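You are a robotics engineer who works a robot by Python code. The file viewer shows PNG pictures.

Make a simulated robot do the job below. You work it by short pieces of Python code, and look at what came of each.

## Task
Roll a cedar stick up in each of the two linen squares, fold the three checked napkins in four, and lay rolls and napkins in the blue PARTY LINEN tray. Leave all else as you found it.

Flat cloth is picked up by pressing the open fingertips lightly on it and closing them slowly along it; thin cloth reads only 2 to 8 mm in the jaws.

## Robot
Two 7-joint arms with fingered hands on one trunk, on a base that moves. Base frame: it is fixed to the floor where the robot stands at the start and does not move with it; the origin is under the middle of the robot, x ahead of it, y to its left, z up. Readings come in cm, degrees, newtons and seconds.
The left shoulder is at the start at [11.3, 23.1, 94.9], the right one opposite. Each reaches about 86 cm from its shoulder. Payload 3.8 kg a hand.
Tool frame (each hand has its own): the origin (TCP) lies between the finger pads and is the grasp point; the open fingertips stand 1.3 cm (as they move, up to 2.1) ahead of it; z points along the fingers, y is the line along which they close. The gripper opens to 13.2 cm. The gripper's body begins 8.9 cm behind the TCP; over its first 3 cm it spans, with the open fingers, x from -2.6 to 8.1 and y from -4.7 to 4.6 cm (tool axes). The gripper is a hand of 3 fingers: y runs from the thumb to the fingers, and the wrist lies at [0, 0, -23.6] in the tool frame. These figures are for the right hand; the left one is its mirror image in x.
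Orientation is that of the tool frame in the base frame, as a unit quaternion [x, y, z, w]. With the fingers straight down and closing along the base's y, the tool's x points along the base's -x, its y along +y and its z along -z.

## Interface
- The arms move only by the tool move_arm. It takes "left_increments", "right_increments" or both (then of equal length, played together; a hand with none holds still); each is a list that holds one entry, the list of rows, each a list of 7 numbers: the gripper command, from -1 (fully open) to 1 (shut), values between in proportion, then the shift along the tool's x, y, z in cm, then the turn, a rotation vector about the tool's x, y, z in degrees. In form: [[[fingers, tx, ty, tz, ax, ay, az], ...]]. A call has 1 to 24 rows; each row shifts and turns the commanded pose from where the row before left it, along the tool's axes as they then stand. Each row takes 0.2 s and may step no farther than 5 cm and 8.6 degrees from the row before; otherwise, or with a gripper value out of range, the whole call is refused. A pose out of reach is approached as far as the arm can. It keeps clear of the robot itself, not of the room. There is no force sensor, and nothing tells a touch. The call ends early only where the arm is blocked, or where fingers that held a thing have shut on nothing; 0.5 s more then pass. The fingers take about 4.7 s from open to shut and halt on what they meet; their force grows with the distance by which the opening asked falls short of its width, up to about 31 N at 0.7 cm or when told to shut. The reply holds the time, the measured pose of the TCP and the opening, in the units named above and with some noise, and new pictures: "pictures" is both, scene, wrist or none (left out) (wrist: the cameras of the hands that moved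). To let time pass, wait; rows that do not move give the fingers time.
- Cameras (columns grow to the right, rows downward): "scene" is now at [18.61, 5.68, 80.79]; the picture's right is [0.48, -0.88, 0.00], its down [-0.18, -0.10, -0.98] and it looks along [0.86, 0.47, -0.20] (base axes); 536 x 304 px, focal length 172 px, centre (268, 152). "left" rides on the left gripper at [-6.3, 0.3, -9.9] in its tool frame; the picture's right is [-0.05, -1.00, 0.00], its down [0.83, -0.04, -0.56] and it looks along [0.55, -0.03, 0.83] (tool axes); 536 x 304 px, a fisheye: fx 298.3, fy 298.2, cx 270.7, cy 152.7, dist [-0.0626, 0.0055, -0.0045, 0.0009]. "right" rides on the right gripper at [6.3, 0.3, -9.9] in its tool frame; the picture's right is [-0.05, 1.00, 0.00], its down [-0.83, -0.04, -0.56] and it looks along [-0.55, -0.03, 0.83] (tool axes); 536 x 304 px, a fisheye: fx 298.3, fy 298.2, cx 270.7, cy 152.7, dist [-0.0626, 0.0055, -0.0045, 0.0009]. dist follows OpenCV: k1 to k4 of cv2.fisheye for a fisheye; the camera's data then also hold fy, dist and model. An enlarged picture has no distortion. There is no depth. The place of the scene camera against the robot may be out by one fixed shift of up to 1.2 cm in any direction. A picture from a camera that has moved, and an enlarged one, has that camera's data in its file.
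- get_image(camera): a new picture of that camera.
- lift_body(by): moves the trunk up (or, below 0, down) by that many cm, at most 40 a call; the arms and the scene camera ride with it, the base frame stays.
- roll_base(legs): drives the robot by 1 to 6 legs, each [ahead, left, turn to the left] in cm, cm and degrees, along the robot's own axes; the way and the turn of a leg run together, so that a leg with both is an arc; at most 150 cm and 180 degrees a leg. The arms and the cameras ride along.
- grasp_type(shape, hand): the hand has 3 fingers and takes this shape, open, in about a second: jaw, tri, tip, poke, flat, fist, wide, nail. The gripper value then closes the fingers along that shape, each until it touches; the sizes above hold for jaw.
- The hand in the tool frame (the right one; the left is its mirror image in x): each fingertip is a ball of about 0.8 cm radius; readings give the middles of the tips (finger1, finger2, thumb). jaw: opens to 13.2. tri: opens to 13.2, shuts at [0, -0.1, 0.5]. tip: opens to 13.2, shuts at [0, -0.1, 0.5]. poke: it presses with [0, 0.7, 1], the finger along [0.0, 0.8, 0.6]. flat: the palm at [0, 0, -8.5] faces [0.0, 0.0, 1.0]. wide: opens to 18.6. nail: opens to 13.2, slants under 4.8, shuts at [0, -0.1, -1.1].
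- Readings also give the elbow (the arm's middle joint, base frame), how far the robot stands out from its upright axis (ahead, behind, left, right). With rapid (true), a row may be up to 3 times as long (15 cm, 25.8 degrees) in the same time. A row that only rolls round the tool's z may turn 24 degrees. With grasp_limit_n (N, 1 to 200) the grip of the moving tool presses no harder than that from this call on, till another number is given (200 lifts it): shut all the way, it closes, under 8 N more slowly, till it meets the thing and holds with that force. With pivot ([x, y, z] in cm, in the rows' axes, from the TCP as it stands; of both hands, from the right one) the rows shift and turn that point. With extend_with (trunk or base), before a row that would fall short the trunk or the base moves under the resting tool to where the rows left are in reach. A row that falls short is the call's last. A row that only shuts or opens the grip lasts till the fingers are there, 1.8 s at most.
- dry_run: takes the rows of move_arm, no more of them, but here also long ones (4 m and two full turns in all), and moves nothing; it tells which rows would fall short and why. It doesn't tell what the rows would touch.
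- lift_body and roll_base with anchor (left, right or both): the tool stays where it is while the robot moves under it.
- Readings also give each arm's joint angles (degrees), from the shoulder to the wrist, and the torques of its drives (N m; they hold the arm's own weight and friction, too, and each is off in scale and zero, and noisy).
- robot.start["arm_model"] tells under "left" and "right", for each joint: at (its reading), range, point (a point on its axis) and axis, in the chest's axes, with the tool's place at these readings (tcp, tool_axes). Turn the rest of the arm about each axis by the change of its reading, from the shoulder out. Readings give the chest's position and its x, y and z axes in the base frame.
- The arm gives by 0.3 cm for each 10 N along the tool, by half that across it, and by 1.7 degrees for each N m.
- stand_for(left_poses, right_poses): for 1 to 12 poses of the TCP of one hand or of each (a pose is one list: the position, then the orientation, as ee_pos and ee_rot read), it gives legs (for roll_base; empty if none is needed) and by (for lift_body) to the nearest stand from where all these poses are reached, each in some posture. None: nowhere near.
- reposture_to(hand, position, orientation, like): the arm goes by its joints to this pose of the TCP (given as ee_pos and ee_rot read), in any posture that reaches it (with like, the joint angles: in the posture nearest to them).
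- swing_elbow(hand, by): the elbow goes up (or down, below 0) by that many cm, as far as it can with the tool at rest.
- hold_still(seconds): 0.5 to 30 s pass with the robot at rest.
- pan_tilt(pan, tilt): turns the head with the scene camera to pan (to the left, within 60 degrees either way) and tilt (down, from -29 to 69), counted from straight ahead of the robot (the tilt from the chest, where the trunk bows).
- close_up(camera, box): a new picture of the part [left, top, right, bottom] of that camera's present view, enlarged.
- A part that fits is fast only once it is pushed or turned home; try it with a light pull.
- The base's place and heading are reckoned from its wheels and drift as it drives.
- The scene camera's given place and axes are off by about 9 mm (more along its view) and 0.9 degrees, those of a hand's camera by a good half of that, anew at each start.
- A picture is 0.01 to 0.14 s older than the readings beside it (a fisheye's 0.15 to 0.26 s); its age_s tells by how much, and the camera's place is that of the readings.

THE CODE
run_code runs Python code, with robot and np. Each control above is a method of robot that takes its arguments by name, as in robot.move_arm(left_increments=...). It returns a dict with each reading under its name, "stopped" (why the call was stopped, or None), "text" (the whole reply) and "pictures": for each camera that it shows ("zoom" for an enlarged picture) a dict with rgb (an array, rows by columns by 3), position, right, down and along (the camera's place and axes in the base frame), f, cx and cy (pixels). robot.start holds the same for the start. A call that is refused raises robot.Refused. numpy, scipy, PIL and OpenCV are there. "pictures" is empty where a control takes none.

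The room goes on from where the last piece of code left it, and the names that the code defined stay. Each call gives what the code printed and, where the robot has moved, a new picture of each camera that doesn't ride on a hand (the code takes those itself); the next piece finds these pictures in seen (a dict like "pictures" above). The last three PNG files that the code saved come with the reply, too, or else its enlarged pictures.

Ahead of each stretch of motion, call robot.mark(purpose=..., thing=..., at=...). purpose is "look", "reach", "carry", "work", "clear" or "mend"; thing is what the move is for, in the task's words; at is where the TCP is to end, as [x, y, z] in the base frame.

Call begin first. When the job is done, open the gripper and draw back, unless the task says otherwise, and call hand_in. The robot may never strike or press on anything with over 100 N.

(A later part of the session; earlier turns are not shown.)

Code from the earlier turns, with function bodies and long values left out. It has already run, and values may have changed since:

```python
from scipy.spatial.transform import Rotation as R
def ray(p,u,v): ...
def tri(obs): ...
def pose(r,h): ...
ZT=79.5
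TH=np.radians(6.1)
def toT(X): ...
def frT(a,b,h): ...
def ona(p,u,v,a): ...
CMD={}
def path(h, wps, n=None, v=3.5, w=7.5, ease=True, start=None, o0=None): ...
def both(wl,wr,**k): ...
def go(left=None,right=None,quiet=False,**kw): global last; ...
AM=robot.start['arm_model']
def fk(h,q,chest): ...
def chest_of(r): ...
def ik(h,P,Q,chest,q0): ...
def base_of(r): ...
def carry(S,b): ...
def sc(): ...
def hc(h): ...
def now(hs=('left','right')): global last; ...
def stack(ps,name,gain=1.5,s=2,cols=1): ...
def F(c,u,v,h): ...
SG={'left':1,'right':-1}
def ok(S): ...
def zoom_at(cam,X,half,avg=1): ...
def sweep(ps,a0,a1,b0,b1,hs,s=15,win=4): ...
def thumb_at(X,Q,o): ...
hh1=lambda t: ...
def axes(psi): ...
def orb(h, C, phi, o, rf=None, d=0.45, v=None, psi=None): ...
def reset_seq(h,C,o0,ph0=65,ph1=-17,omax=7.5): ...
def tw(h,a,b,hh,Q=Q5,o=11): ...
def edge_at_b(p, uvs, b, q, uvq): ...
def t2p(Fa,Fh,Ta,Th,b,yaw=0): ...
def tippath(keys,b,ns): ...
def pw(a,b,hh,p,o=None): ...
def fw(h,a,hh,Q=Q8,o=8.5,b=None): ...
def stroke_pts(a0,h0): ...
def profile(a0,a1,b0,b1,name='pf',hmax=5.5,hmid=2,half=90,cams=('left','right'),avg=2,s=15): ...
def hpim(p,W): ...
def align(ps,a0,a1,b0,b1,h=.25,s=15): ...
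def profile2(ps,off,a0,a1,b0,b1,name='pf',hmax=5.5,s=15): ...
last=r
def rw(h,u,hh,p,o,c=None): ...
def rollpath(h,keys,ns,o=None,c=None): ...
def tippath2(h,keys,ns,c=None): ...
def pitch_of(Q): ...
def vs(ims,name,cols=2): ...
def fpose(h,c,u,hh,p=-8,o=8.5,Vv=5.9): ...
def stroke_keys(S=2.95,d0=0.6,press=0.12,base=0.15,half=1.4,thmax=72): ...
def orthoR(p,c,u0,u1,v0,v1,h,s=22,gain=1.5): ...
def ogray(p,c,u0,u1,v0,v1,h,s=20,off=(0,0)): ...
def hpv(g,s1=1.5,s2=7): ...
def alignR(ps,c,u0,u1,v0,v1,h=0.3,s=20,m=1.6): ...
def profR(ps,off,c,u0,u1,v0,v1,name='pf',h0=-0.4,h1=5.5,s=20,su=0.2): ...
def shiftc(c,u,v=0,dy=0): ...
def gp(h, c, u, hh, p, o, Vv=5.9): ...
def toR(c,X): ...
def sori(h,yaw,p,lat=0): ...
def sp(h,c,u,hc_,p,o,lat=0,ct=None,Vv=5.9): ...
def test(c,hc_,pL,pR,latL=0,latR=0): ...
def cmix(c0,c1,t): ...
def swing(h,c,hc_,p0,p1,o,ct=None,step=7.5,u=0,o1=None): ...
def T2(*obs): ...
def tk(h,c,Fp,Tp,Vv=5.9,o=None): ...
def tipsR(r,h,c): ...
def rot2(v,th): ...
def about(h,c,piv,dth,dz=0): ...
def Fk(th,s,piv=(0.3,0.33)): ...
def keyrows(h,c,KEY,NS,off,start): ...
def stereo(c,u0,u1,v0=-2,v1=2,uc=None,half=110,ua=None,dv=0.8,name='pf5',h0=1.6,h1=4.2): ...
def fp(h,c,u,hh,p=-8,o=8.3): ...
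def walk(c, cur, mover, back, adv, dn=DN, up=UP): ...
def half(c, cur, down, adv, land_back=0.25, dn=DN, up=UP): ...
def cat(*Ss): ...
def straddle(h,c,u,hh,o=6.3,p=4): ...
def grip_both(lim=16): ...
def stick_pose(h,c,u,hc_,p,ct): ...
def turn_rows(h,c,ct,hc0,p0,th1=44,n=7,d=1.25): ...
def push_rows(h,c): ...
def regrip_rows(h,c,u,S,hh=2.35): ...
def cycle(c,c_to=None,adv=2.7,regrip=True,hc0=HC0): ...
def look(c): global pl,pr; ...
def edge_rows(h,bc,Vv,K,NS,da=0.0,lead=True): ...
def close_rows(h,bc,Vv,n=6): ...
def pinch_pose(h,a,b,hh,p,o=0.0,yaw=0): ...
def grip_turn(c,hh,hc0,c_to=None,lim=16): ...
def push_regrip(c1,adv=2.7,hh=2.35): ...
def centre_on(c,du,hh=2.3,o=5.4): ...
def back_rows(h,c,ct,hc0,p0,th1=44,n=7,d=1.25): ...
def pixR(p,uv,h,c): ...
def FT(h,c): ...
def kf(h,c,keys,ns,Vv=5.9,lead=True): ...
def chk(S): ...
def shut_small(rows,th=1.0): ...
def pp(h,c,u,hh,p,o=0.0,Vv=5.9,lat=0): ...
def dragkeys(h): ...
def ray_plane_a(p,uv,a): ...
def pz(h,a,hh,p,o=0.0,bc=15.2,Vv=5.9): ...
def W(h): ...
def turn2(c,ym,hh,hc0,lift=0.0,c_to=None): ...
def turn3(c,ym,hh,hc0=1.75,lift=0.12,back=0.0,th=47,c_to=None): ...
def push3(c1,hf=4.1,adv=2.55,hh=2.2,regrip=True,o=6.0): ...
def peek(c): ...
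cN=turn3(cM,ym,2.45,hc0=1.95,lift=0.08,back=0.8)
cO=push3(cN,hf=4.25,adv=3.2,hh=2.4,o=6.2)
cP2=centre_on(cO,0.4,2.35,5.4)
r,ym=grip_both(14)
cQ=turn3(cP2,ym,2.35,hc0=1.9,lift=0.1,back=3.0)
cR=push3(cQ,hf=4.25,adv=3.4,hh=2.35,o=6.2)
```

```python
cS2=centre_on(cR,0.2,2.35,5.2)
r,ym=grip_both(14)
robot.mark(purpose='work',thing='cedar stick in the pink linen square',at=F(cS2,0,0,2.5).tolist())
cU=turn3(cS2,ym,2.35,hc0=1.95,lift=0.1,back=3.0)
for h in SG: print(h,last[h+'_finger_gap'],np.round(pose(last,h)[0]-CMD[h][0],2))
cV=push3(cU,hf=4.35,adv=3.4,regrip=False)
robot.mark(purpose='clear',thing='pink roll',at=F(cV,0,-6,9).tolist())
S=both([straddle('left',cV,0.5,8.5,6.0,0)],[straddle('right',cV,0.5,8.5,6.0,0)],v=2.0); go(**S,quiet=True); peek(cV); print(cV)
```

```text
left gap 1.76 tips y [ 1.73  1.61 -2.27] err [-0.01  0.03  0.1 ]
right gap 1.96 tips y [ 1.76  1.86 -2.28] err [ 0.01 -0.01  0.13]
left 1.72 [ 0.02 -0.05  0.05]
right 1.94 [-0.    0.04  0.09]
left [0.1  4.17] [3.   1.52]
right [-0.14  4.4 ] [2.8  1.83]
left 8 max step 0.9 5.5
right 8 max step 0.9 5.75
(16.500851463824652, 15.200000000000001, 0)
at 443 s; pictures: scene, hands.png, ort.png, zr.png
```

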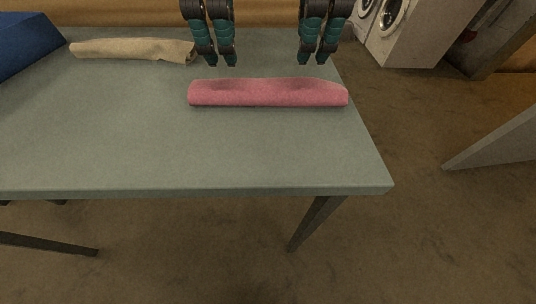

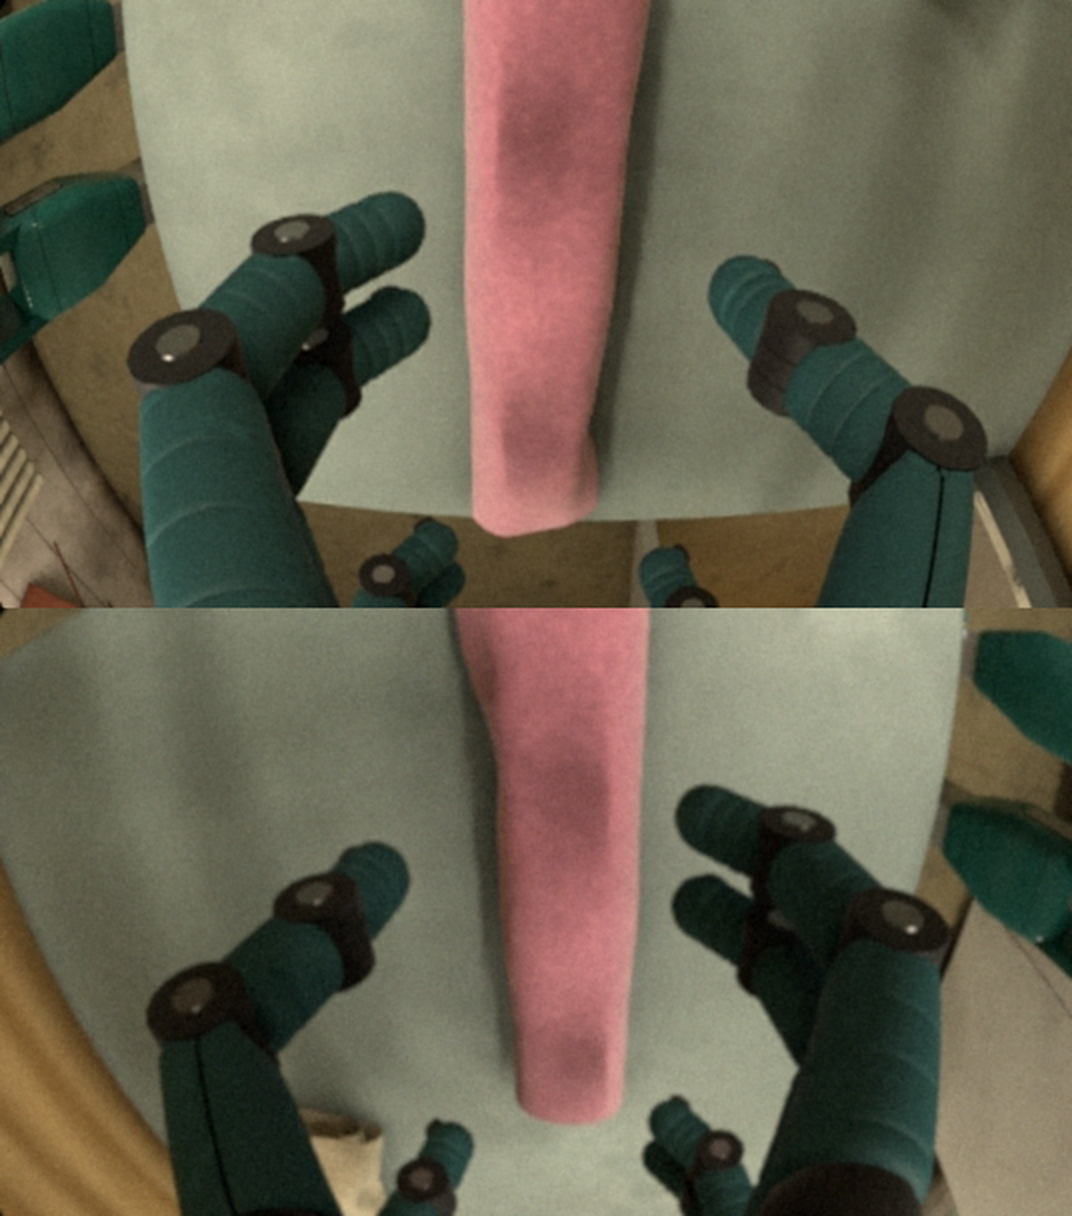

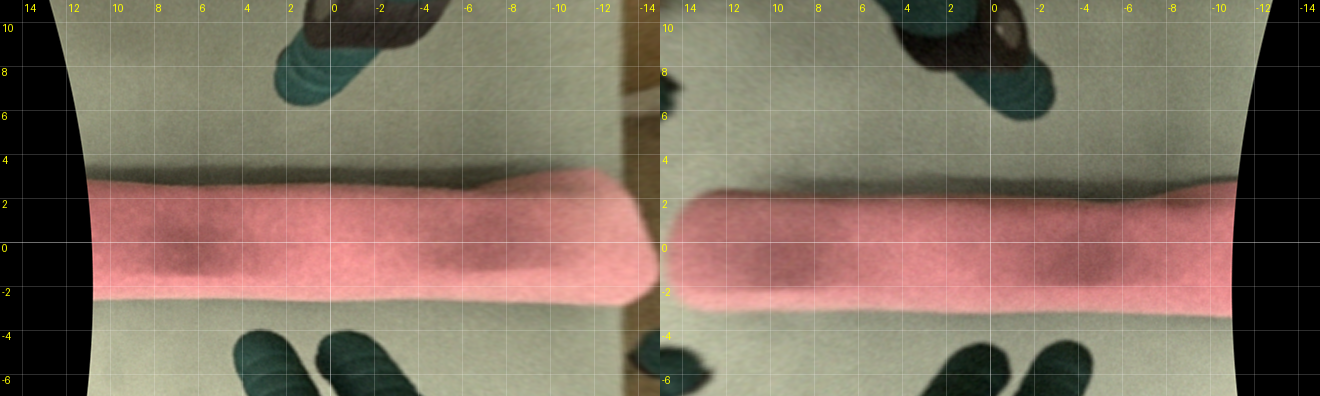

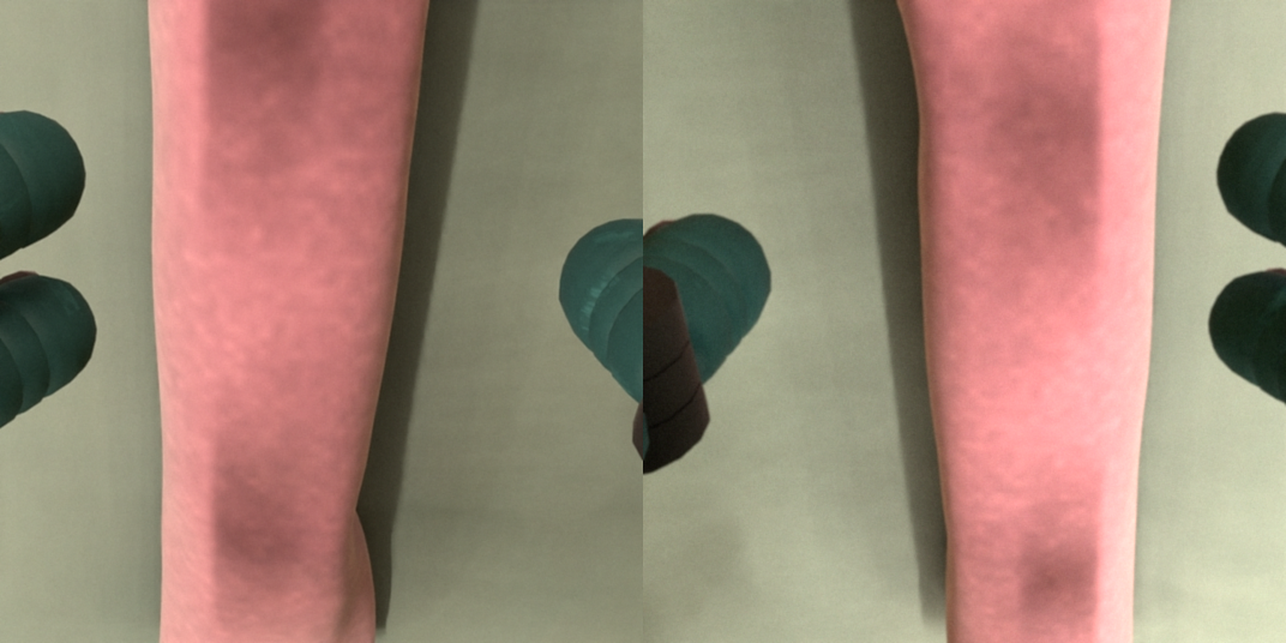

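```python
robot.mark(purpose='look',thing='checked napkins',at=pose(last,'right')[0].tolist())
r=robot.pan_tilt(pan=10,tilt=8); last=r
p=sc(); print(ZT,toT(p['position']),np.degrees(TH),base_of(r))
stack([p],'s0',gain=1.4,s=2)
z=zoom_at('scene',frT(40,20,41),80,5); stack([z],'s1',gain=1.6,s=2)
```

```text
79.64 [-5.49 17.49 27.47] 5.72 [  8.37 -19.86   5.9 ]
at 444 s; pictures: scene, s0.png, s1.png
```

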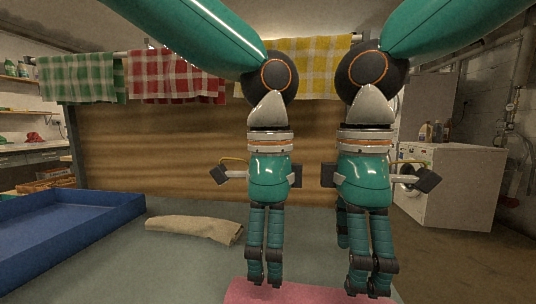

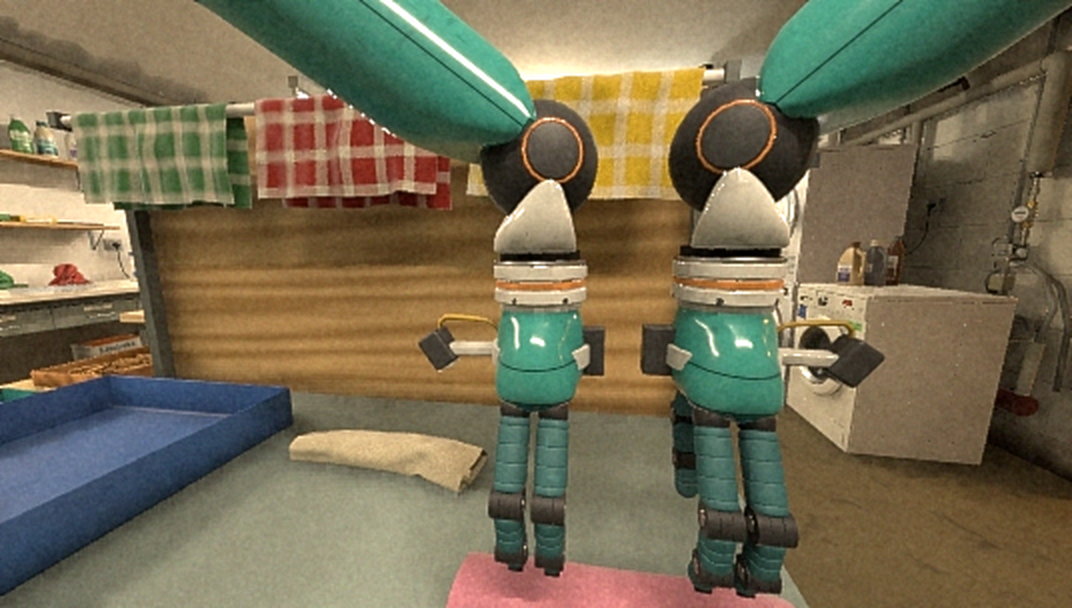

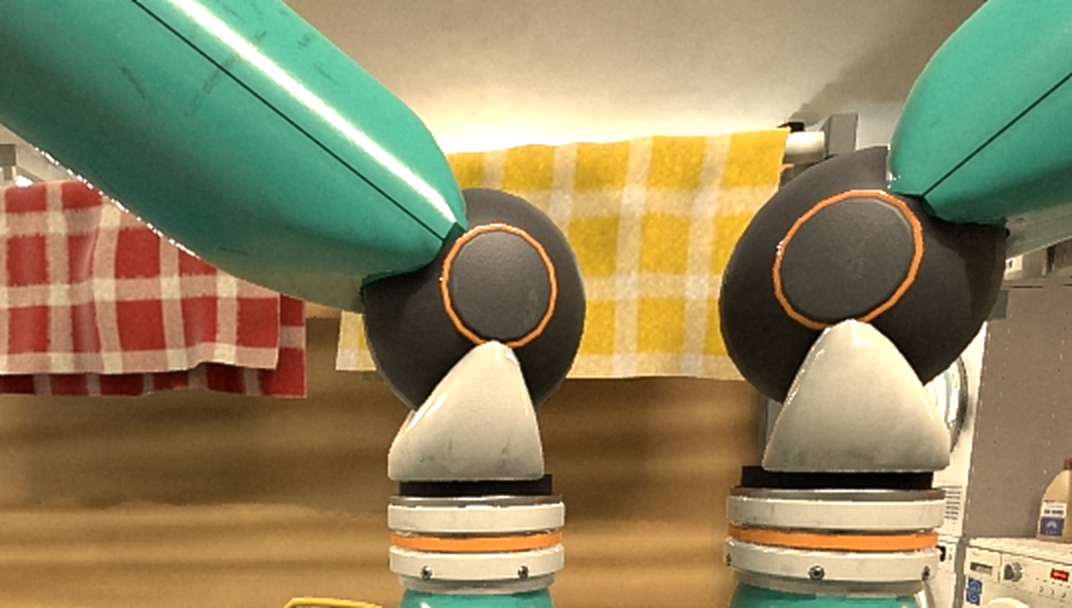

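```python
import types
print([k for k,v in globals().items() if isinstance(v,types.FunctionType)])
am=robot.start['arm_model']; print(am['right'])
print({k:last[k] for k in last if k not in('text','pictures')})
```

```text
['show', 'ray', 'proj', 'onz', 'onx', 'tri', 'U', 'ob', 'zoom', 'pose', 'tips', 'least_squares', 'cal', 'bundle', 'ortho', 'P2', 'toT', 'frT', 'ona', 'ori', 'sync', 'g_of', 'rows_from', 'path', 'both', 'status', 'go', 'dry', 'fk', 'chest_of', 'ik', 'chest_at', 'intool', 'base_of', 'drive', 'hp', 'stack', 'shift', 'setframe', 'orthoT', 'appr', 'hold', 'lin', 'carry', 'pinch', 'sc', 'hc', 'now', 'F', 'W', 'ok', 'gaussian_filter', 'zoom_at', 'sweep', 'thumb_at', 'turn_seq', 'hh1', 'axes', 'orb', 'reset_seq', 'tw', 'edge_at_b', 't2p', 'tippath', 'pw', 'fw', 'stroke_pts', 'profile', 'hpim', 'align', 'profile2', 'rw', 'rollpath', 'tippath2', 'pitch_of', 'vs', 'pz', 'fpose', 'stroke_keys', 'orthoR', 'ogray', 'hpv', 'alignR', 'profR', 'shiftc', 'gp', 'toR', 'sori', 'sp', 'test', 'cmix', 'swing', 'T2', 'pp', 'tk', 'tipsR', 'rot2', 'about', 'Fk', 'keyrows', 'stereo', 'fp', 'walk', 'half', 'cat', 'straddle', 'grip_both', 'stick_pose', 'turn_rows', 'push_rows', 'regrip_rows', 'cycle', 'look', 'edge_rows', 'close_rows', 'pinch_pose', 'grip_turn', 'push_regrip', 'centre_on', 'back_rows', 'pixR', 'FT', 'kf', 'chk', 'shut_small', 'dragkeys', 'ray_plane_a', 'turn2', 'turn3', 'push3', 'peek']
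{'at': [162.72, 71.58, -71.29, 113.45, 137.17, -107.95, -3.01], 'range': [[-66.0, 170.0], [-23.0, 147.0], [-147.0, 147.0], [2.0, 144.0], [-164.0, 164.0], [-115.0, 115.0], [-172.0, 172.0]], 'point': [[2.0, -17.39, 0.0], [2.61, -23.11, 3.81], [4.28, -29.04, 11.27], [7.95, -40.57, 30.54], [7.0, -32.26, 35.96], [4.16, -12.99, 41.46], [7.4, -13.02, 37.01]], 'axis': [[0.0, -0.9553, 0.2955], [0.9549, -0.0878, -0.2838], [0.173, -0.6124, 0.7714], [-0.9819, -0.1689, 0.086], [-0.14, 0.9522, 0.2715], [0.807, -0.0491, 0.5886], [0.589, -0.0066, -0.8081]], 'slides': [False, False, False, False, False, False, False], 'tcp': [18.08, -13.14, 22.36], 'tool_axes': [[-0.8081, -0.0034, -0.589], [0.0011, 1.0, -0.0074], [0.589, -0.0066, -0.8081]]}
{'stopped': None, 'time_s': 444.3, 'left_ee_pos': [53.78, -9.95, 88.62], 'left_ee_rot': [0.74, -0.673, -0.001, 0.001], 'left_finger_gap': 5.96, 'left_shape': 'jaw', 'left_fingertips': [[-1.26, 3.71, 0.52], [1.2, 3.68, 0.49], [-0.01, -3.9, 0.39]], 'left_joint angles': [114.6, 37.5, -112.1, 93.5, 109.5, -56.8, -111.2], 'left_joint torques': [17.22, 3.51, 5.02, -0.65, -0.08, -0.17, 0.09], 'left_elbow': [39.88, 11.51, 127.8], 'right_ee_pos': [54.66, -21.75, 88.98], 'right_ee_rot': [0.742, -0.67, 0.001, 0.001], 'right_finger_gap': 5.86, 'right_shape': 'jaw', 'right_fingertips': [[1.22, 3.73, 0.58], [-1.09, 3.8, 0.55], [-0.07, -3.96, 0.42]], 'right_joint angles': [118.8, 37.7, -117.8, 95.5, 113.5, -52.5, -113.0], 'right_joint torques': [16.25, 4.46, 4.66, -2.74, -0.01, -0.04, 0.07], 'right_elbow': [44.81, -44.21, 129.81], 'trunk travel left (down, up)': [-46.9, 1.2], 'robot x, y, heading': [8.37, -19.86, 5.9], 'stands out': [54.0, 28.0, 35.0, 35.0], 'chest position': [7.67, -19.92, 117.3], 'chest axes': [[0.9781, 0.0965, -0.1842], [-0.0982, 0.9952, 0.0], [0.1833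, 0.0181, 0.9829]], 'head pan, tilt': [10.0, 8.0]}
at 444 s; pictures: none, as the robot has not moved
```

```python
_cp,_cR=chest_of(last); _x,_y,_hd=base_of(last); _Rb=R.from_euler('z',_hd,degrees=True).as_matrix()
CH0=(_Rb.T@(_cp-np.array([_x,_y,0])),_Rb.T@_cR)
def chest2(a,b,yaw=0):
    Rz=R.from_euler('z',np.degrees(TH)+yaw,degrees=True).as_matrix(); return frT(a,b,-ZT)+Rz@CH0[0],Rz@CH0[1]
def track(h,seq,base,q0=None,pr=True):
    q=np.array(last[h+'_joint angles']) if q0 is None else q0; ch=chest2(*base); out=[];es=[]
    for P,Q,o in seq:
        q,e=ik(h,P,Q,ch,q); out.append(q); es.append(e)
    rg=np.array(AM[h]['range']); out=np.array(out); mg=np.minimum(out-rg[:,0],rg[:,1]-out).min(0)
    if pr: print(h,'maxerr %.2f'%max(es),'q end',np.round(q).astype(int),'margin',np.round(mg).astype(int))
    return q,max(es),mg
def pq(h,a,b,hh,p,yaw=0,lat=0,o=0.0):
    Q=sori(h,yaw,p,lat); return (frT(a,b,hh)-Q.apply([0,0,0.5]),Q,o)
QR={}
for p_ in (15,30,45):
    print('pitch',p_)
    for h in SG:
        seq=path(h,[pq(h,22,20+SG[h]*11,35,30),pq(h,34,20+SG[h]*11,55,p_),pq(h,40.7,20+SG[h]*11,47.3,p_),pq(h,32,20+SG[h]*11,59,p_+5)])
        QR[h],_,_=track(h,seq,(-28,20,0))
```

```text
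pitch 15
left maxerr 3.96 q end [ 142   25  -89   11  106 -106 -163] margin [25 46 34  9 44  9  8]
right maxerr 4.10 q end [ 142   25  -94   11  111 -106 -163] margin [21 45 26  9 39  9  8]
pitch 30
left maxerr 0.00 q end [ 148   42 -103   49  114  -86 -144] margin [22 55 34 30 49 27 19]
right maxerr 0.00 q end [ 150   41 -108   49  119  -84 -146] margin [19 53 26 28 44 29 17]
pitch 45
left maxerr 0.00 q end [ 152   53 -105   76  101  -70 -127] margin [18 56 34 31 55 43 41]
right maxerr 0.00 q end [ 155   51 -112   75  106  -67 -129] margin [15 67 26 30 54 47 39]
at 444 s; pictures: none, as the robot has not moved
```

```python
for p_ in (10,20):
    for h in SG:
        seq=path(h,[pq(h,22,20+SG[h]*11,35,30),pq(h,36,20+SG[h]*11,54,p_+10),pq(h,40.7,20+SG[h]*11,47.3,p_),pq(h,40.2,20+SG[h]*11,50,p_)])
        track(h,seq,(-28,20,0))
def laypose(h,yawp,yawh,ac,bc,hh,p,half=11):
    ps=np.radians(yawp); s=SG[h]*half
    return pq(h,ac-s*np.sin(ps),bc+s*np.cos(ps),hh,p,yawh)
def testlay(sgn,lead,base,yh=90,pr=True):
    res={}
    for h in SG:
        # start: hanging in front of the robot, square to it
        by=base[2]; a0=base[0]+52*np.cos(np.radians(by)); b0=base[1]+52*np.sin(np.radians(by))
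        st=laypose(h,by,by,a0,b0,45,35)
        q0,_=ik(h,st[0],st[1],chest2(*base),QR[h])
        d=-sgn*lead   # direction of travel along b
        w=[laypose(h,(by+sgn*90)/2,(by+sgn*yh)/2,13,45-d*5,27,15),laypose(h,sgn*90,sgn*yh,11.3,45-d*7,12.5,10*lead),laypose(h,sgn*90,sgn*yh,11.3,45+d*5.5,1.6,30*lead)]
        seq=path(h,w,start=st[:2],o0=0); res[h]=track(h,seq,base,q0,pr=False)
    print('sgn',sgn,'lead',lead,base,yh,[(h,round(res[h][1],1),int(res[h][2].min()),int(res[h][2].argmin())+1) for h in SG])
    return res
for sgn in(1,-1):
    for lead in(1,-1):
        for base in[(-37.5,45,0),(-37.5,45-sgn*10,sgn*15),(-36,45-sgn*20,sgn*30)]:
            testlay(sgn,lead,base)
```

```text
left maxerr 6.28 q end [ 131   24  -90   11  107 -100 -164] margin [25 46 34  9 46 14  8]
right maxerr 6.43 q end [ 132   23  -95   11  112  -99 -164] margin [21 46 26  9 41 15  8]
left maxerr 3.11 q end [ 132   23  -94   11  109  -94 -164] margin [24 46 34  9 49 21  8]
right maxerr 3.26 q end [ 133   23  -99   11  114  -93 -164] margin [20 45 26  9 44 22  8]
sgn 1 lead 1 (-37.5, 45, 0) 90 [('left', np.float64(0.0), 14, 2), ('right', np.float64(12.9), 0, 3)]
sgn 1 lead 1 (-37.5, 35, 15) 90 [('left', np.float64(0.0), 14, 2), ('right', np.float64(10.3), 0, 3)]
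sgn 1 lead 1 (-36, 25, 30) 90 [('left', np.float64(0.0), 15, 2), ('right', np.float64(7.5), 0, 7)]
sgn 1 lead -1 (-37.5, 45, 0) 90 [('left', np.float64(0.0), 11, 3), ('right', np.float64(16.3), 0, 7)]
sgn 1 lead -1 (-37.5, 35, 15) 90 [('left', np.float64(0.0), 19, 1), ('right', np.float64(15.1), 0, 7)]
sgn 1 lead -1 (-36, 25, 30) 90 [('left', np.float64(0.0), 19, 1), ('right', np.float64(13.8), 0, 7)]
sgn -1 lead 1 (-37.5, 45, 0) 90 [('left', np.float64(12.8), 0, 3), ('right', np.float64(0.0), 11, 2)]
sgn -1 lead 1 (-37.5, 55, -15) 90 [('left', np.float64(10.2), 0, 3), ('right', np.float64(0.0), 10, 2)]
sgn -1 lead 1 (-36, 65, -30) 90 [('left', np.float64(7.4), 0, 7), ('right', np.float64(0.0), 11, 2)]
sgn -1 lead -1 (-37.5, 45, 0) 90 [('left', np.float64(16.2), 0, 7), ('right', np.float64(0.0), 10, 3)]
sgn -1 lead -1 (-37.5, 55, -15) 90 [('left', np.float64(15.0), 0, 7), ('right', np.float64(0.0), 15, 1)]
sgn -1 lead -1 (-36, 65, -30) 90 [('left', np.float64(13.7), 0, 7), ('right', np.float64(0.0), 15, 1)]
at 444 s; pictures: none, as the robot has not moved
```

```python
def laypose(h,yawp,yawh,ac,bc,hh,p,half=10.5,lat=0):
    ps=np.radians(yawp); s=SG[h]*half
    return pq(h,ac-s*np.sin(ps),bc+s*np.cos(ps),hh,p,yawh,lat)
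def testlay(sgn,lead,base,yh=90,latf=0,p0=15,p1=35):
    res={}
    for h in SG:
        far=(SG[h]*sgn<0); lt=-latf if far else 0
        by=base[2]; a0=base[0]+52*np.cos(np.radians(by)); b0=base[1]+52*np.sin(np.radians(by))
        st=laypose(h,by,by,a0,b0,45,35)
        q0,_=ik(h,st[0],st[1],chest2(*base),QR[h])
        d=-sgn*lead
        w=[laypose(h,(by+sgn*90)/2,(by+sgn*yh)/2,13,45-d*5,27,25,lat=lt/2),laypose(h,sgn*90,sgn*yh,11.3,45-d*7,12.5,p0*lead,lat=lt),laypose(h,sgn*90,sgn*yh,11.3,45+d*5.5,1.6,p1*lead,lat=lt)]
        seq=path(h,w,start=st[:2],o0=0,v=4.8,w=8.4)[::2]; res[h]=track(h,seq,base,q0,pr=False)
    print('sgn',sgn,'lead',lead,base,yh,latf,[(h,round(float(res[h][1]),1),int(res[h][2].min()),int(res[h][2].argmin())+1) for h in SG])
    return res
for base in[(-30,25,30),(-30,18,45),(-30,10,60),(-29,30,20)]:
    for yh,latf in[(90,0),(75,0),(90,20),(75,20),(60,20)]:
        testlay(1,1,base,yh,latf)
```

```text
sgn 1 lead 1 (-30, 25, 30) 90 0 [('left', 0.0, 19, 2), ('right', 3.3, 0, 7)]
sgn 1 lead 1 (-30, 25, 30) 75 0 [('left', 0.0, 17, 2), ('right', 0.0, 0, 7)]
sgn 1 lead 1 (-30, 25, 30) 90 20 [('left', 0.0, 19, 2), ('right', 0.0, 16, 7)]
sgn 1 lead 1 (-30, 25, 30) 75 20 [('left', 0.0, 17, 2), ('right', 0.0, 16, 1)]
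sgn 1 lead 1 (-30, 25, 30) 60 20 [('left', 0.0, 19, 1), ('right', 0.0, 16, 1)]
sgn 1 lead 1 (-30, 18, 45) 90 0 [('left', 0.0, 12, 2), ('right', 1.6, 0, 7)]
sgn 1 lead 1 (-30, 18, 45) 75 0 [('left', 0.0, 15, 2), ('right', 0.0, 8, 7)]
sgn 1 lead 1 (-30, 18, 45) 90 20 [('left', 0.0, 12, 2), ('right', 0.0, 17, 1)]
sgn 1 lead 1 (-30, 18, 45) 75 20 [('left', 0.0, 15, 2), ('right', 0.0, 16, 1)]
sgn 1 lead 1 (-30, 18, 45) 60 20 [('left', 0.0, 20, 1), ('right', 0.0, 16, 1)]
sgn 1 lead 1 (-30, 10, 60) 90 0 [('left', 0.0, 12, 2), ('right', 0.8, 0, 7)]
sgn 1 lead 1 (-30, 10, 60) 75 0 [('left', 0.0, 17, 2), ('right', 0.0, 11, 7)]
sgn 1 lead 1 (-30, 10, 60) 90 20 [('left', 0.0, 12, 2), ('right', 0.0, 16, 1)]
sgn 1 lead 1 (-30, 10, 60) 75 20 [('left', 0.0, 17, 2), ('right', 0.0, 16, 1)]
sgn 1 lead 1 (-30, 10, 60) 60 20 [('left', 0.0, 20, 1), ('right', 0.0, 15, 3)]
sgn 1 lead 1 (-29, 30, 20) 90 0 [('left', 0.0, 16, 2), ('right', 4.5, 0, 7)]
sgn 1 lead 1 (-29, 30, 20) 75 0 [('left', 0.0, 15, 4), ('right', 0.0, 0, 7)]
sgn 1 lead 1 (-29, 30, 20) 90 20 [('left', 0.0, 16, 2), ('right', 0.0, 16, 1)]
sgn 1 lead 1 (-29, 30, 20) 75 20 [('left', 0.0, 15, 4), ('right', 0.0, 16, 1)]
sgn 1 lead 1 (-29, 30, 20) 60 20 [('left', 0.0, 12, 4), ('right', 0.0, 16, 1)]
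at 444 s; pictures: none, as the robot has not moved
```

```python
def testlay(sgn,lead,base,yh=90,latf=0,latn=0,p0=15,p1=35,half=10.5):
    res={}; wr={}
    for h in SG:
        far=(SG[h]*sgn<0); lt=-latf if far else latn
        by=base[2]; a0=base[0]+52*np.cos(np.radians(by)); b0=base[1]+52*np.sin(np.radians(by))
        st=laypose(h,by,by,a0,b0,45,35)
        q0,_=ik(h,st[0],st[1],chest2(*base),QR[h])
        d=-sgn*lead
        w=[laypose(h,(by+sgn*90)/2,(by+sgn*yh)/2,13,45-d*5,27,25,half,lt/2),laypose(h,sgn*90,sgn*yh,11.3,45-d*7,12.5,p0*lead,half,lt),laypose(h,sgn*90,sgn*yh,11.3,45+d*5.5,1.6,p1*lead,half,lt)]
        seq=path(h,w,start=st[:2],o0=0,v=4.8,w=8.4)[::-2][::-1]; res[h]=track(h,seq,base,q0,pr=False)
        wr[h]=np.array([toT(x) for x in fk(h,res[h][0],chest2(*base))[2]])
    print('sgn',sgn,'lead',lead,base,yh,latf,latn,[(h,round(float(res[h][1]),1),int(res[h][2].min()),int(res[h][2].argmin())+1) for h in SG],'wrists',np.round(wr['left'][5]),np.round(wr['right'][5]),'elb',np.round(wr['left'][3]),np.round(wr['right'][3]))
    return res
for base in[(-37.5,45,0),(-37,40,0),(-37,35,10),(-36,30,20)]:
    for yh,latf,latn in[(90,30,15),(75,30,15),(75,22,10)]:
        testlay(1,1,base,yh,latf,latn)
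```

```text
sgn 1 lead 1 (-37.5, 45, 0) 90 30 15 [('left', 0.0, 11, 2), ('right', 0.0, 5, 7)] wrists [-5. 26. 21.] [10. 28. 19.] elb [-9. 48. 41.] [-5.  8. 36.]
sgn 1 lead 1 (-37.5, 45, 0) 75 30 15 [('left', 0.0, 15, 2), ('right', 0.0, 19, 7)] wrists [-9. 28. 21.] [ 7. 31. 19.] elb [-8. 49. 42.] [-4. 10. 37.]
sgn 1 lead 1 (-37.5, 45, 0) 75 22 10 [('left', 0.0, 13, 2), ('right', 0.0, 5, 7)] wrists [-7. 27. 21.] [10. 29. 20.] elb [-8. 49. 42.] [-4.  9. 37.]
sgn 1 lead 1 (-37, 40, 0) 90 30 15 [('left', 0.0, 13, 4), ('right', 0.0, 4, 7)] wrists [-5. 26. 21.] [10. 28. 19.] elb [-5. 47. 42.] [-3.  6. 35.]
sgn 1 lead 1 (-37, 40, 0) 75 30 15 [('left', 0.0, 10, 4), ('right', 0.0, 18, 7)] wrists [-9. 28. 21.] [ 7. 31. 19.] elb [-5. 49. 42.] [-2.  9. 37.]
sgn 1 lead 1 (-37, 40, 0) 75 22 10 [('left', 0.0, 13, 4), ('right', 0.0, 4, 7)] wrists [-7. 27. 21.] [10. 29. 20.] elb [-5. 48. 43.] [-2.  8. 37.]
sgn 1 lead 1 (-37, 35, 10) 90 30 15 [('left', 0.0, 18, 4), ('right', 0.0, 11, 7)] wrists [-5. 26. 21.] [10. 28. 19.] elb [-8. 47. 42.] [ 2.  4. 36.]
sgn 1 lead 1 (-37, 35, 10) 75 30 15 [('left', 0.0, 15, 4), ('right', 0.0, 17, 1)] wrists [-9. 28. 21.] [ 7. 31. 19.] elb [-7. 49. 43.] [ 3.  9. 38.]
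sgn 1 lead 1 (-37, 35, 10) 75 22 10 [('left', 0.0, 19, 4), ('right', 0.0, 12, 7)] wrists [-7. 27. 21.] [10. 29. 20.] elb [-7. 47. 43.] [ 2.  6. 37.]
sgn 1 lead 1 (-36, 30, 20) 90 30 15 [('left', 0.0, 18, 2), ('right', 0.0, 17, 1)] wrists [-5. 26. 21.] [10. 28. 19.] elb [-9. 46. 43.] [ 7.  4. 37.]
sgn 1 lead 1 (-36, 30, 20) 75 30 15 [('left', 0.0, 20, 1), ('right', 0.0, 21, 1)] wrists [-9. 28. 21.] [ 7. 31. 19.] elb [-9. 48. 43.] [ 8. 10. 40.]
sgn 1 lead 1 (-36, 30, 20) 75 22 10 [('left', 0.0, 20, 1), ('right', 0.0, 21, 7)] wrists [-7. 27. 21.] [10. 29. 20.] elb [-9. 47. 44.] [ 8.  6. 38.]
at 444 s; pictures: none, as the robot has not moved
```

```python
BY=20.0
def W(h): return [pq(h,21,17+SG[h]*8,28,15,o=5.5),pq(h,27,19.5+SG[h]*10,48,34,o=5),pq(h,35.5,BY+SG[h]*10.5,54.5,36,o=5)]
S=both(W('left'),W('right'),v=4.5)
if chk(S):
    robot.mark(purpose='reach',thing='yellow checked napkin',at=frT(40.7,BY-10.5,47.5).tolist())
    r=go(**S)
    pl=hc('left'); pr=hc('right'); stack([pl,pr],'hands',gain=1.3,s=2)
    z=zoom_at('scene',frT(40,20,41),75,5); stack([z],'s1',gain=1.6,s=2); zs=z
```

```text
left 14 max step 4.47 3.78
right 14 max step 4.38 3.79
left T [35.11 30.52 54.98] err [-0.1   0.02  0.08] rot err 0.5 gap 5.08 q [140.6, 44.9, -101.0, 49.8, 109.6, -80.5, -147.8] 
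   tips [[-1.21, 3.3, 0.57], [1.26, 3.29, 0.46], [-0.03, -3.48, 0.38]] tipH [52.6  52.69 56.7 ] tq [16.32, 2.27, 2.97, -1.49, -0.55, 0.24, 0.11]
right T [35.06  9.5  55.03] err [-0.15 -0.    0.13] rot err 0.2 gap 5.08 q [142.4, 31.6, -104.4, 39.0, 114.2, -80.7, -145.4] 
   tips [[1.21, 3.49, 0.46], [-1.18, 3.45, 0.55], [0.02, -3.49, 0.48]] tipH [52.61 52.56 56.69] tq [15.45, 5.28, 2.61, -4.13, -0.39, 0.53, 0.09]
t 447.6 stopped None chest [7.59, -19.94, 117.38]
at 448 s; pictures: scene, hands.png, s1.png
```

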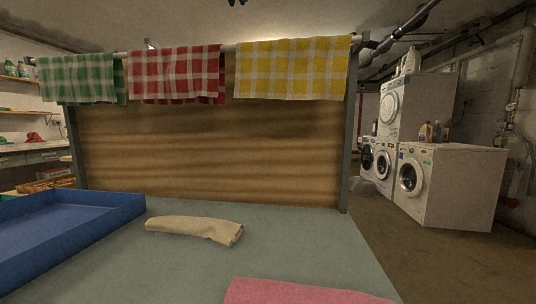

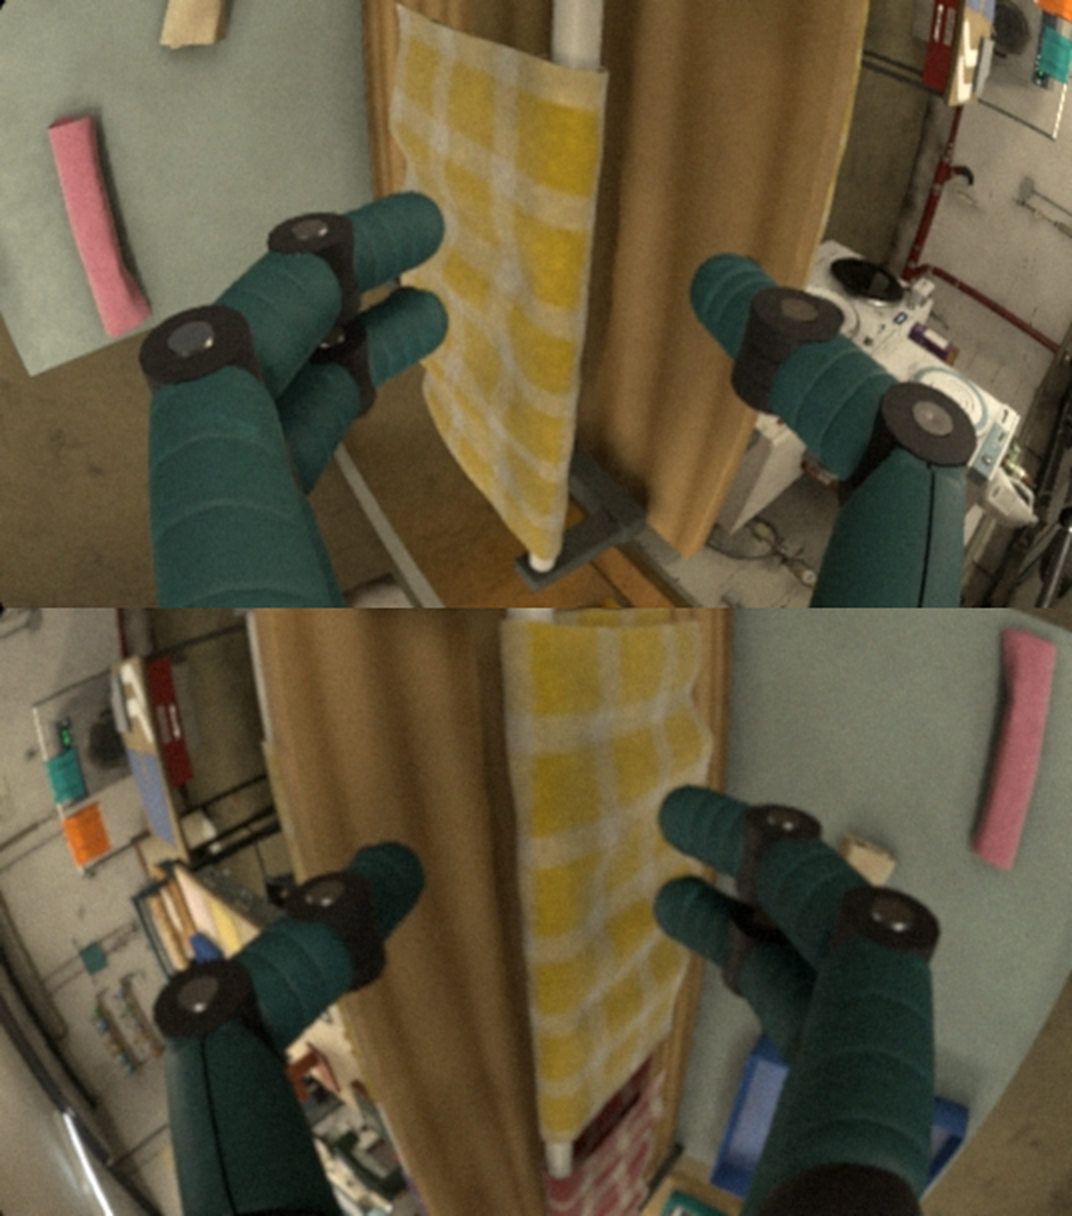

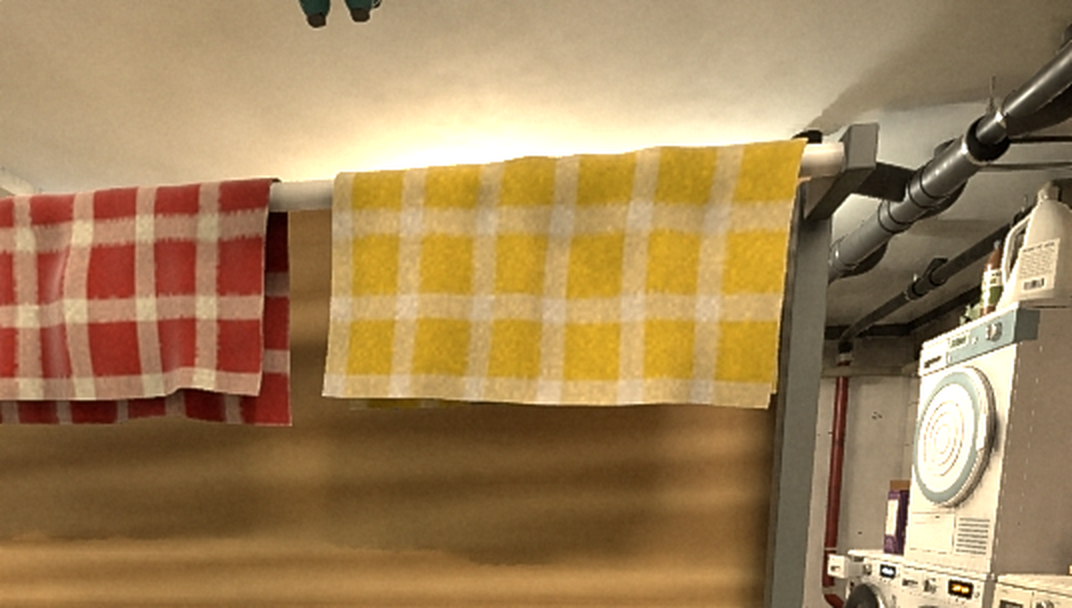

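```python
def T3(*obs):
    X,e=tri([(p,u/2,v/2) for p,u,v in obs]); return np.round(toT(X),2),e
print('L end',T3((pl,577,68),(pr,560,1140-608)),T3((pl,577,68),(zs,335,192)))
print('R end',T3((pl,543,560),(pr,528,14)),T3((pr,528,14),(zs,803,158)))
z1=zoom_at('left',frT(40.7,31,47.3),60,4); z2=zoom_at('right',frT(40.7,9,47.3),60,4); stack([z1['rgb'],z2['rgb']*1.3],'zr',gain=1.4,s=1.2,cols=2)
print(toT(z1['position']),toT(z2['position']))
```

```text
L end (array([40.56, 33.04, 47.76]), [0.16, 0.16]) (array([41.01, 33.05, 47.41]), [0.11, 0.11])
R end (array([40.73,  5.  , 47.78]), [0.09, 0.09]) (array([40.94,  5.  , 47.35]), [0.05, 0.05])
[28.65 36.81 62.46] [28.55  2.86 63.62]
at 448 s; pictures: zr.png
```

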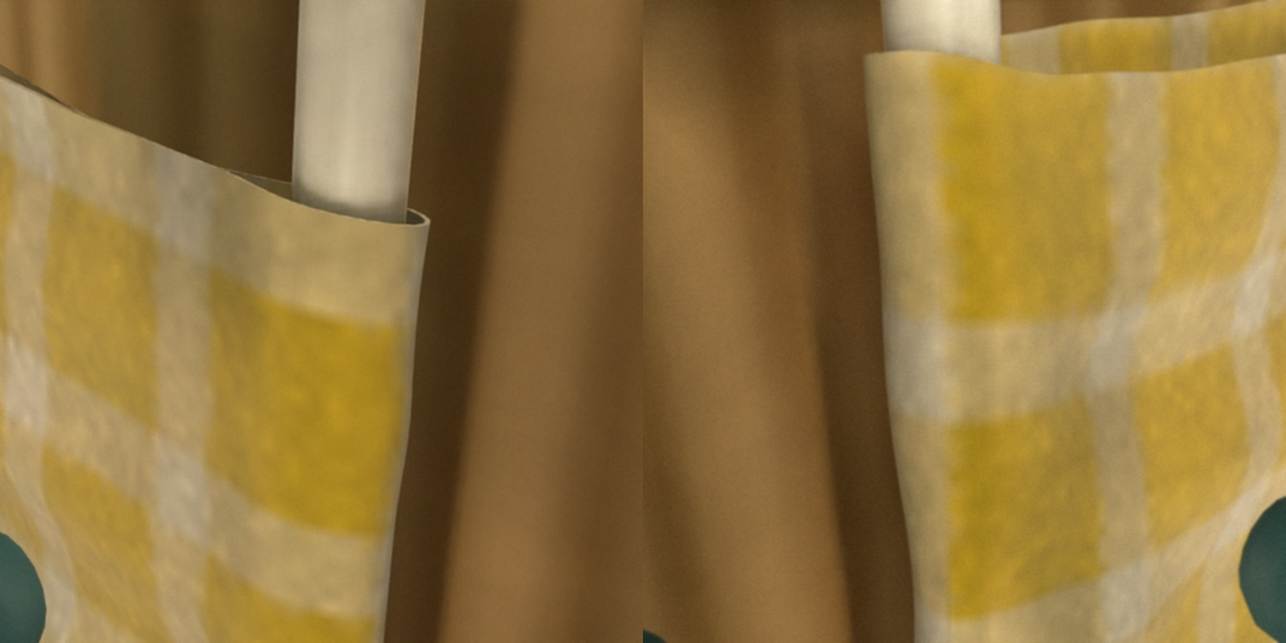

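```python
def rail_ray(z,x0,x1,y):
    o,d=ray(z,(x0+x1)/2/1.2,y/1.2); d0=ray(z,x0/1.2,y/1.2)[1]; d1=ray(z,x1/1.2,y/1.2)[1]
    oT=toT(o); dT=toT(o+d*100)-oT; dT/=100
    out=[np.round(oT+dT*(hh-oT[2])/dT[2],2) for hh in(47.0,47.3,47.6)]
    ang=np.arccos(d0@d1/np.linalg.norm(d0)/np.linalg.norm(d1)); return out,round(float(ang*np.linalg.norm(out[1]-oT)),2)
print(rail_ray(z1,296,414,120)); print(rail_ray(z2,884-643,1000-643,30))
for (u,v) in((303,196),(824,158)):
    o,d=ray(zs,u/2,v/2); print([np.round(toT(ona(zs,u/2,v/2,a)),2) for a in(40.7,41.2)])
for h,lt in(('left',8),('right',-15)):
    seq=path(h,[pq(h,38.8,19+SG[h]*10.5,50.6,32,0,lt),pq(h,41,19+SG[h]*10.5,47.3,32,0,lt),pq(h,39.9,19+SG[h]*10.5,49,32,0,lt),pq(h,33,19+SG[h]*10.5,59.5,40,0,lt)])
    track(h,seq,(-29.17,15.79,0.18))
```

```text
([array([41.32, 34.  , 47.  ]), array([41.08, 34.06, 47.3 ]), array([40.83, 34.11, 47.6 ])], 1.55)
([array([41.06,  4.75, 47.  ]), array([40.84,  4.71, 47.3 ]), array([40.61,  4.68, 47.6 ])], 1.53)
[array([40.7 , 35.2 , 47.14]), array([41.2 , 35.39, 47.36])]
[array([40.7 ,  3.88, 47.16]), array([41.2 ,  3.73, 47.37])]
left maxerr 0.00 q end [ 144   51  -97   55  112  -78 -147] margin [26 62 46 34 49 35 14]
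right maxerr 1.78 q end [ 143   11 -101    2   98  -96 -159] margin [27 33 40  0 50 19 13]
at 448 s; pictures: none, as the robot has not moved
```

```python
RA={'left':41.05,'right':40.85}; RH={'left':47.3,'right':47.3}
def railpose(h,b,p,lat,dy=0,dz=0,o=2.6):
    Q=sori(h,0,p,lat); return (frT(RA[h],b,RH[h])+Q.apply([0,dy,dz-0.5]),Q,o)
GB={'left':29.5,'right':8.5}; GP={'left':(32,6),'right':(38,-6)}; DY={'left':-0.52,'right':0.0}
def W(h): return [railpose(h,GB[h],*GP[h],DY[h],-3.5),railpose(h,GB[h],*GP[h],DY[h],0)]
S=both(W('left'),W('right'),v=1.6)
if chk(S):
    r=go(**S)
    pl=hc('left'); pr=hc('right'); stack([pl,pr],'hands',gain=1.3,s=2)
    z=zoom_at('scene',frT(40,19,42),70,5); stack([z],'s1',gain=1.6,s=2)
```

```text
left 9 max step 1.4 1.47
right 9 max step 1.4 1.29
left T [41.12 29.55 48.11] err [-0.1   0.    0.11] rot err 0.4 gap 2.52 q [128.4, 34.8, -95.5, 28.8, 112.0, -78.0, -160.3] 
   tips [[-1.21, 2.15, 0.66], [1.17, 2.14, 0.48], [0.02, -2.24, 0.38]] tipH [46.3  46.66 48.99] tq [18.62, 3.84, 2.57, -0.97, -0.35, 0.38, 0.13]
right T [40.46  8.53 47.84] err [-0.09 -0.03  0.15] rot err 0.2 gap 2.52 q [134.5, 25.6, -108.7, 33.9, 109.7, -74.3, -144.4] 
   tips [[1.22, 2.0, 0.52], [-1.26, 2.11, 0.47], [-0.03, -2.14, 0.44]] tipH [46.3  46.07 48.81] tq [17.9, 6.45, 2.05, -4.31, -0.42, 0.49, 0.11]
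t 449.8 stopped None chest [7.48, -19.93, 117.53]
at 451 s; pictures: scene, hands.png, s1.png
```

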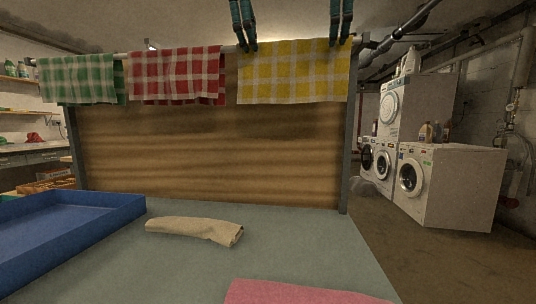

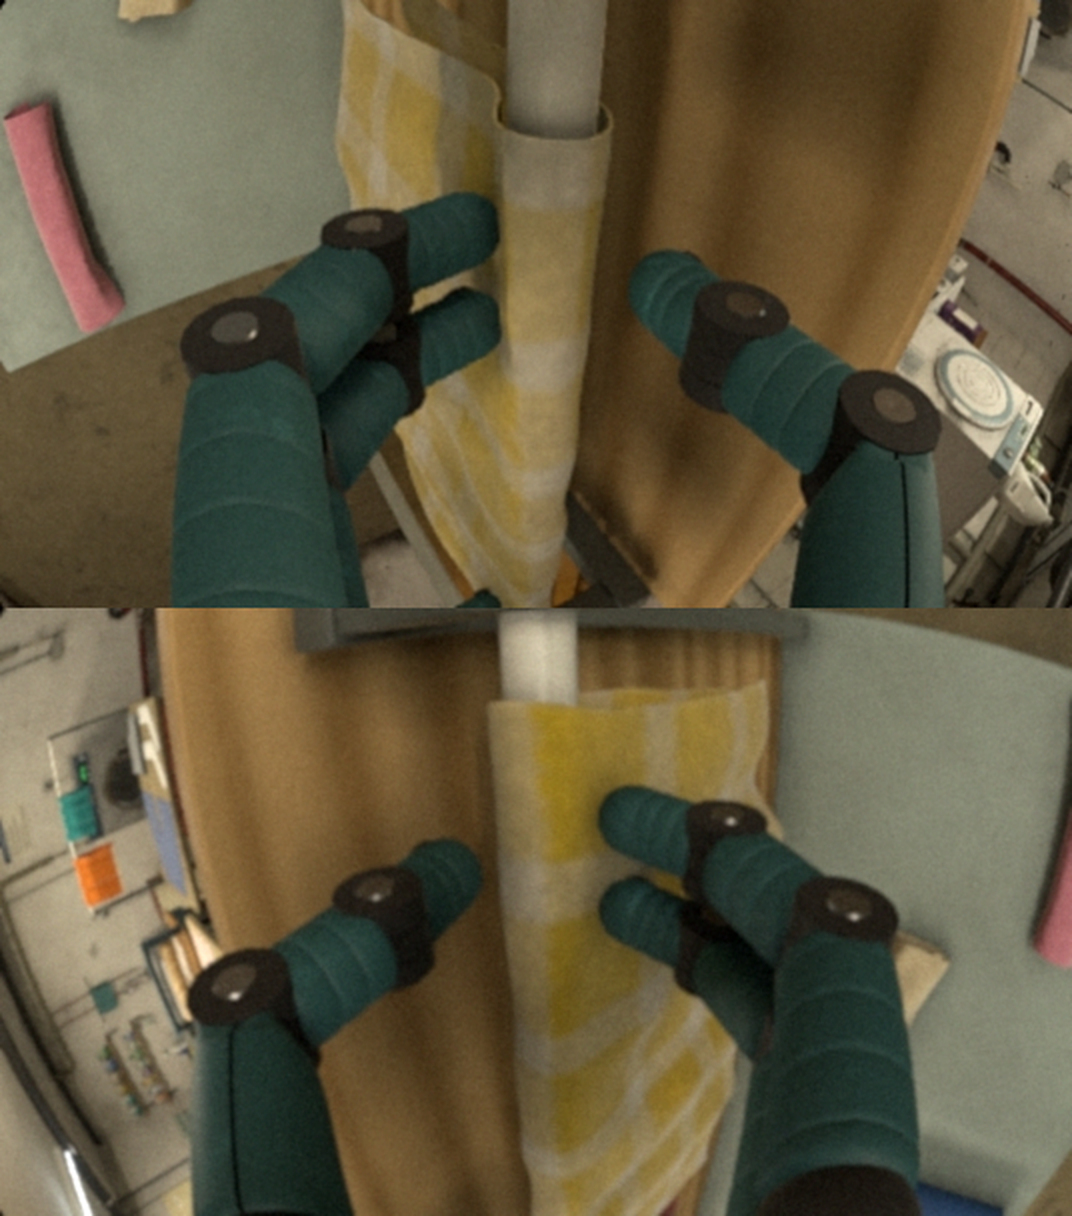

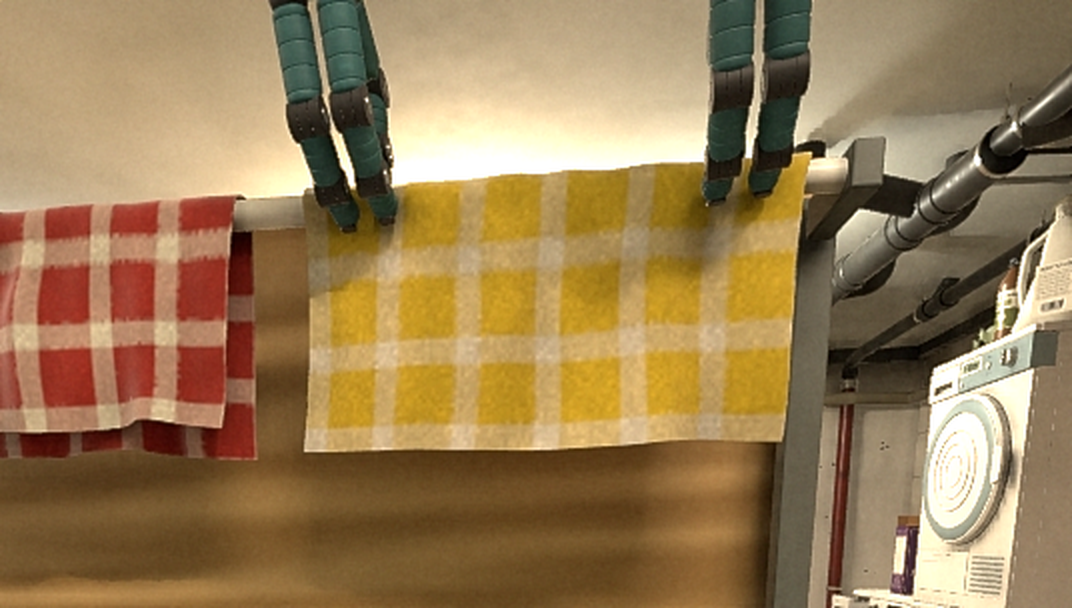

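```python
z1=zoom_at('left',frT(41,30.5,47.3),70,5); z2=zoom_at('right',frT(41,7.5,47.3),70,5); stack([z1['rgb'],z2['rgb']*1.2],'zr',gain=1.4,s=1.2,cols=2)
```

```text
at 451 s; pictures: zr.png
```

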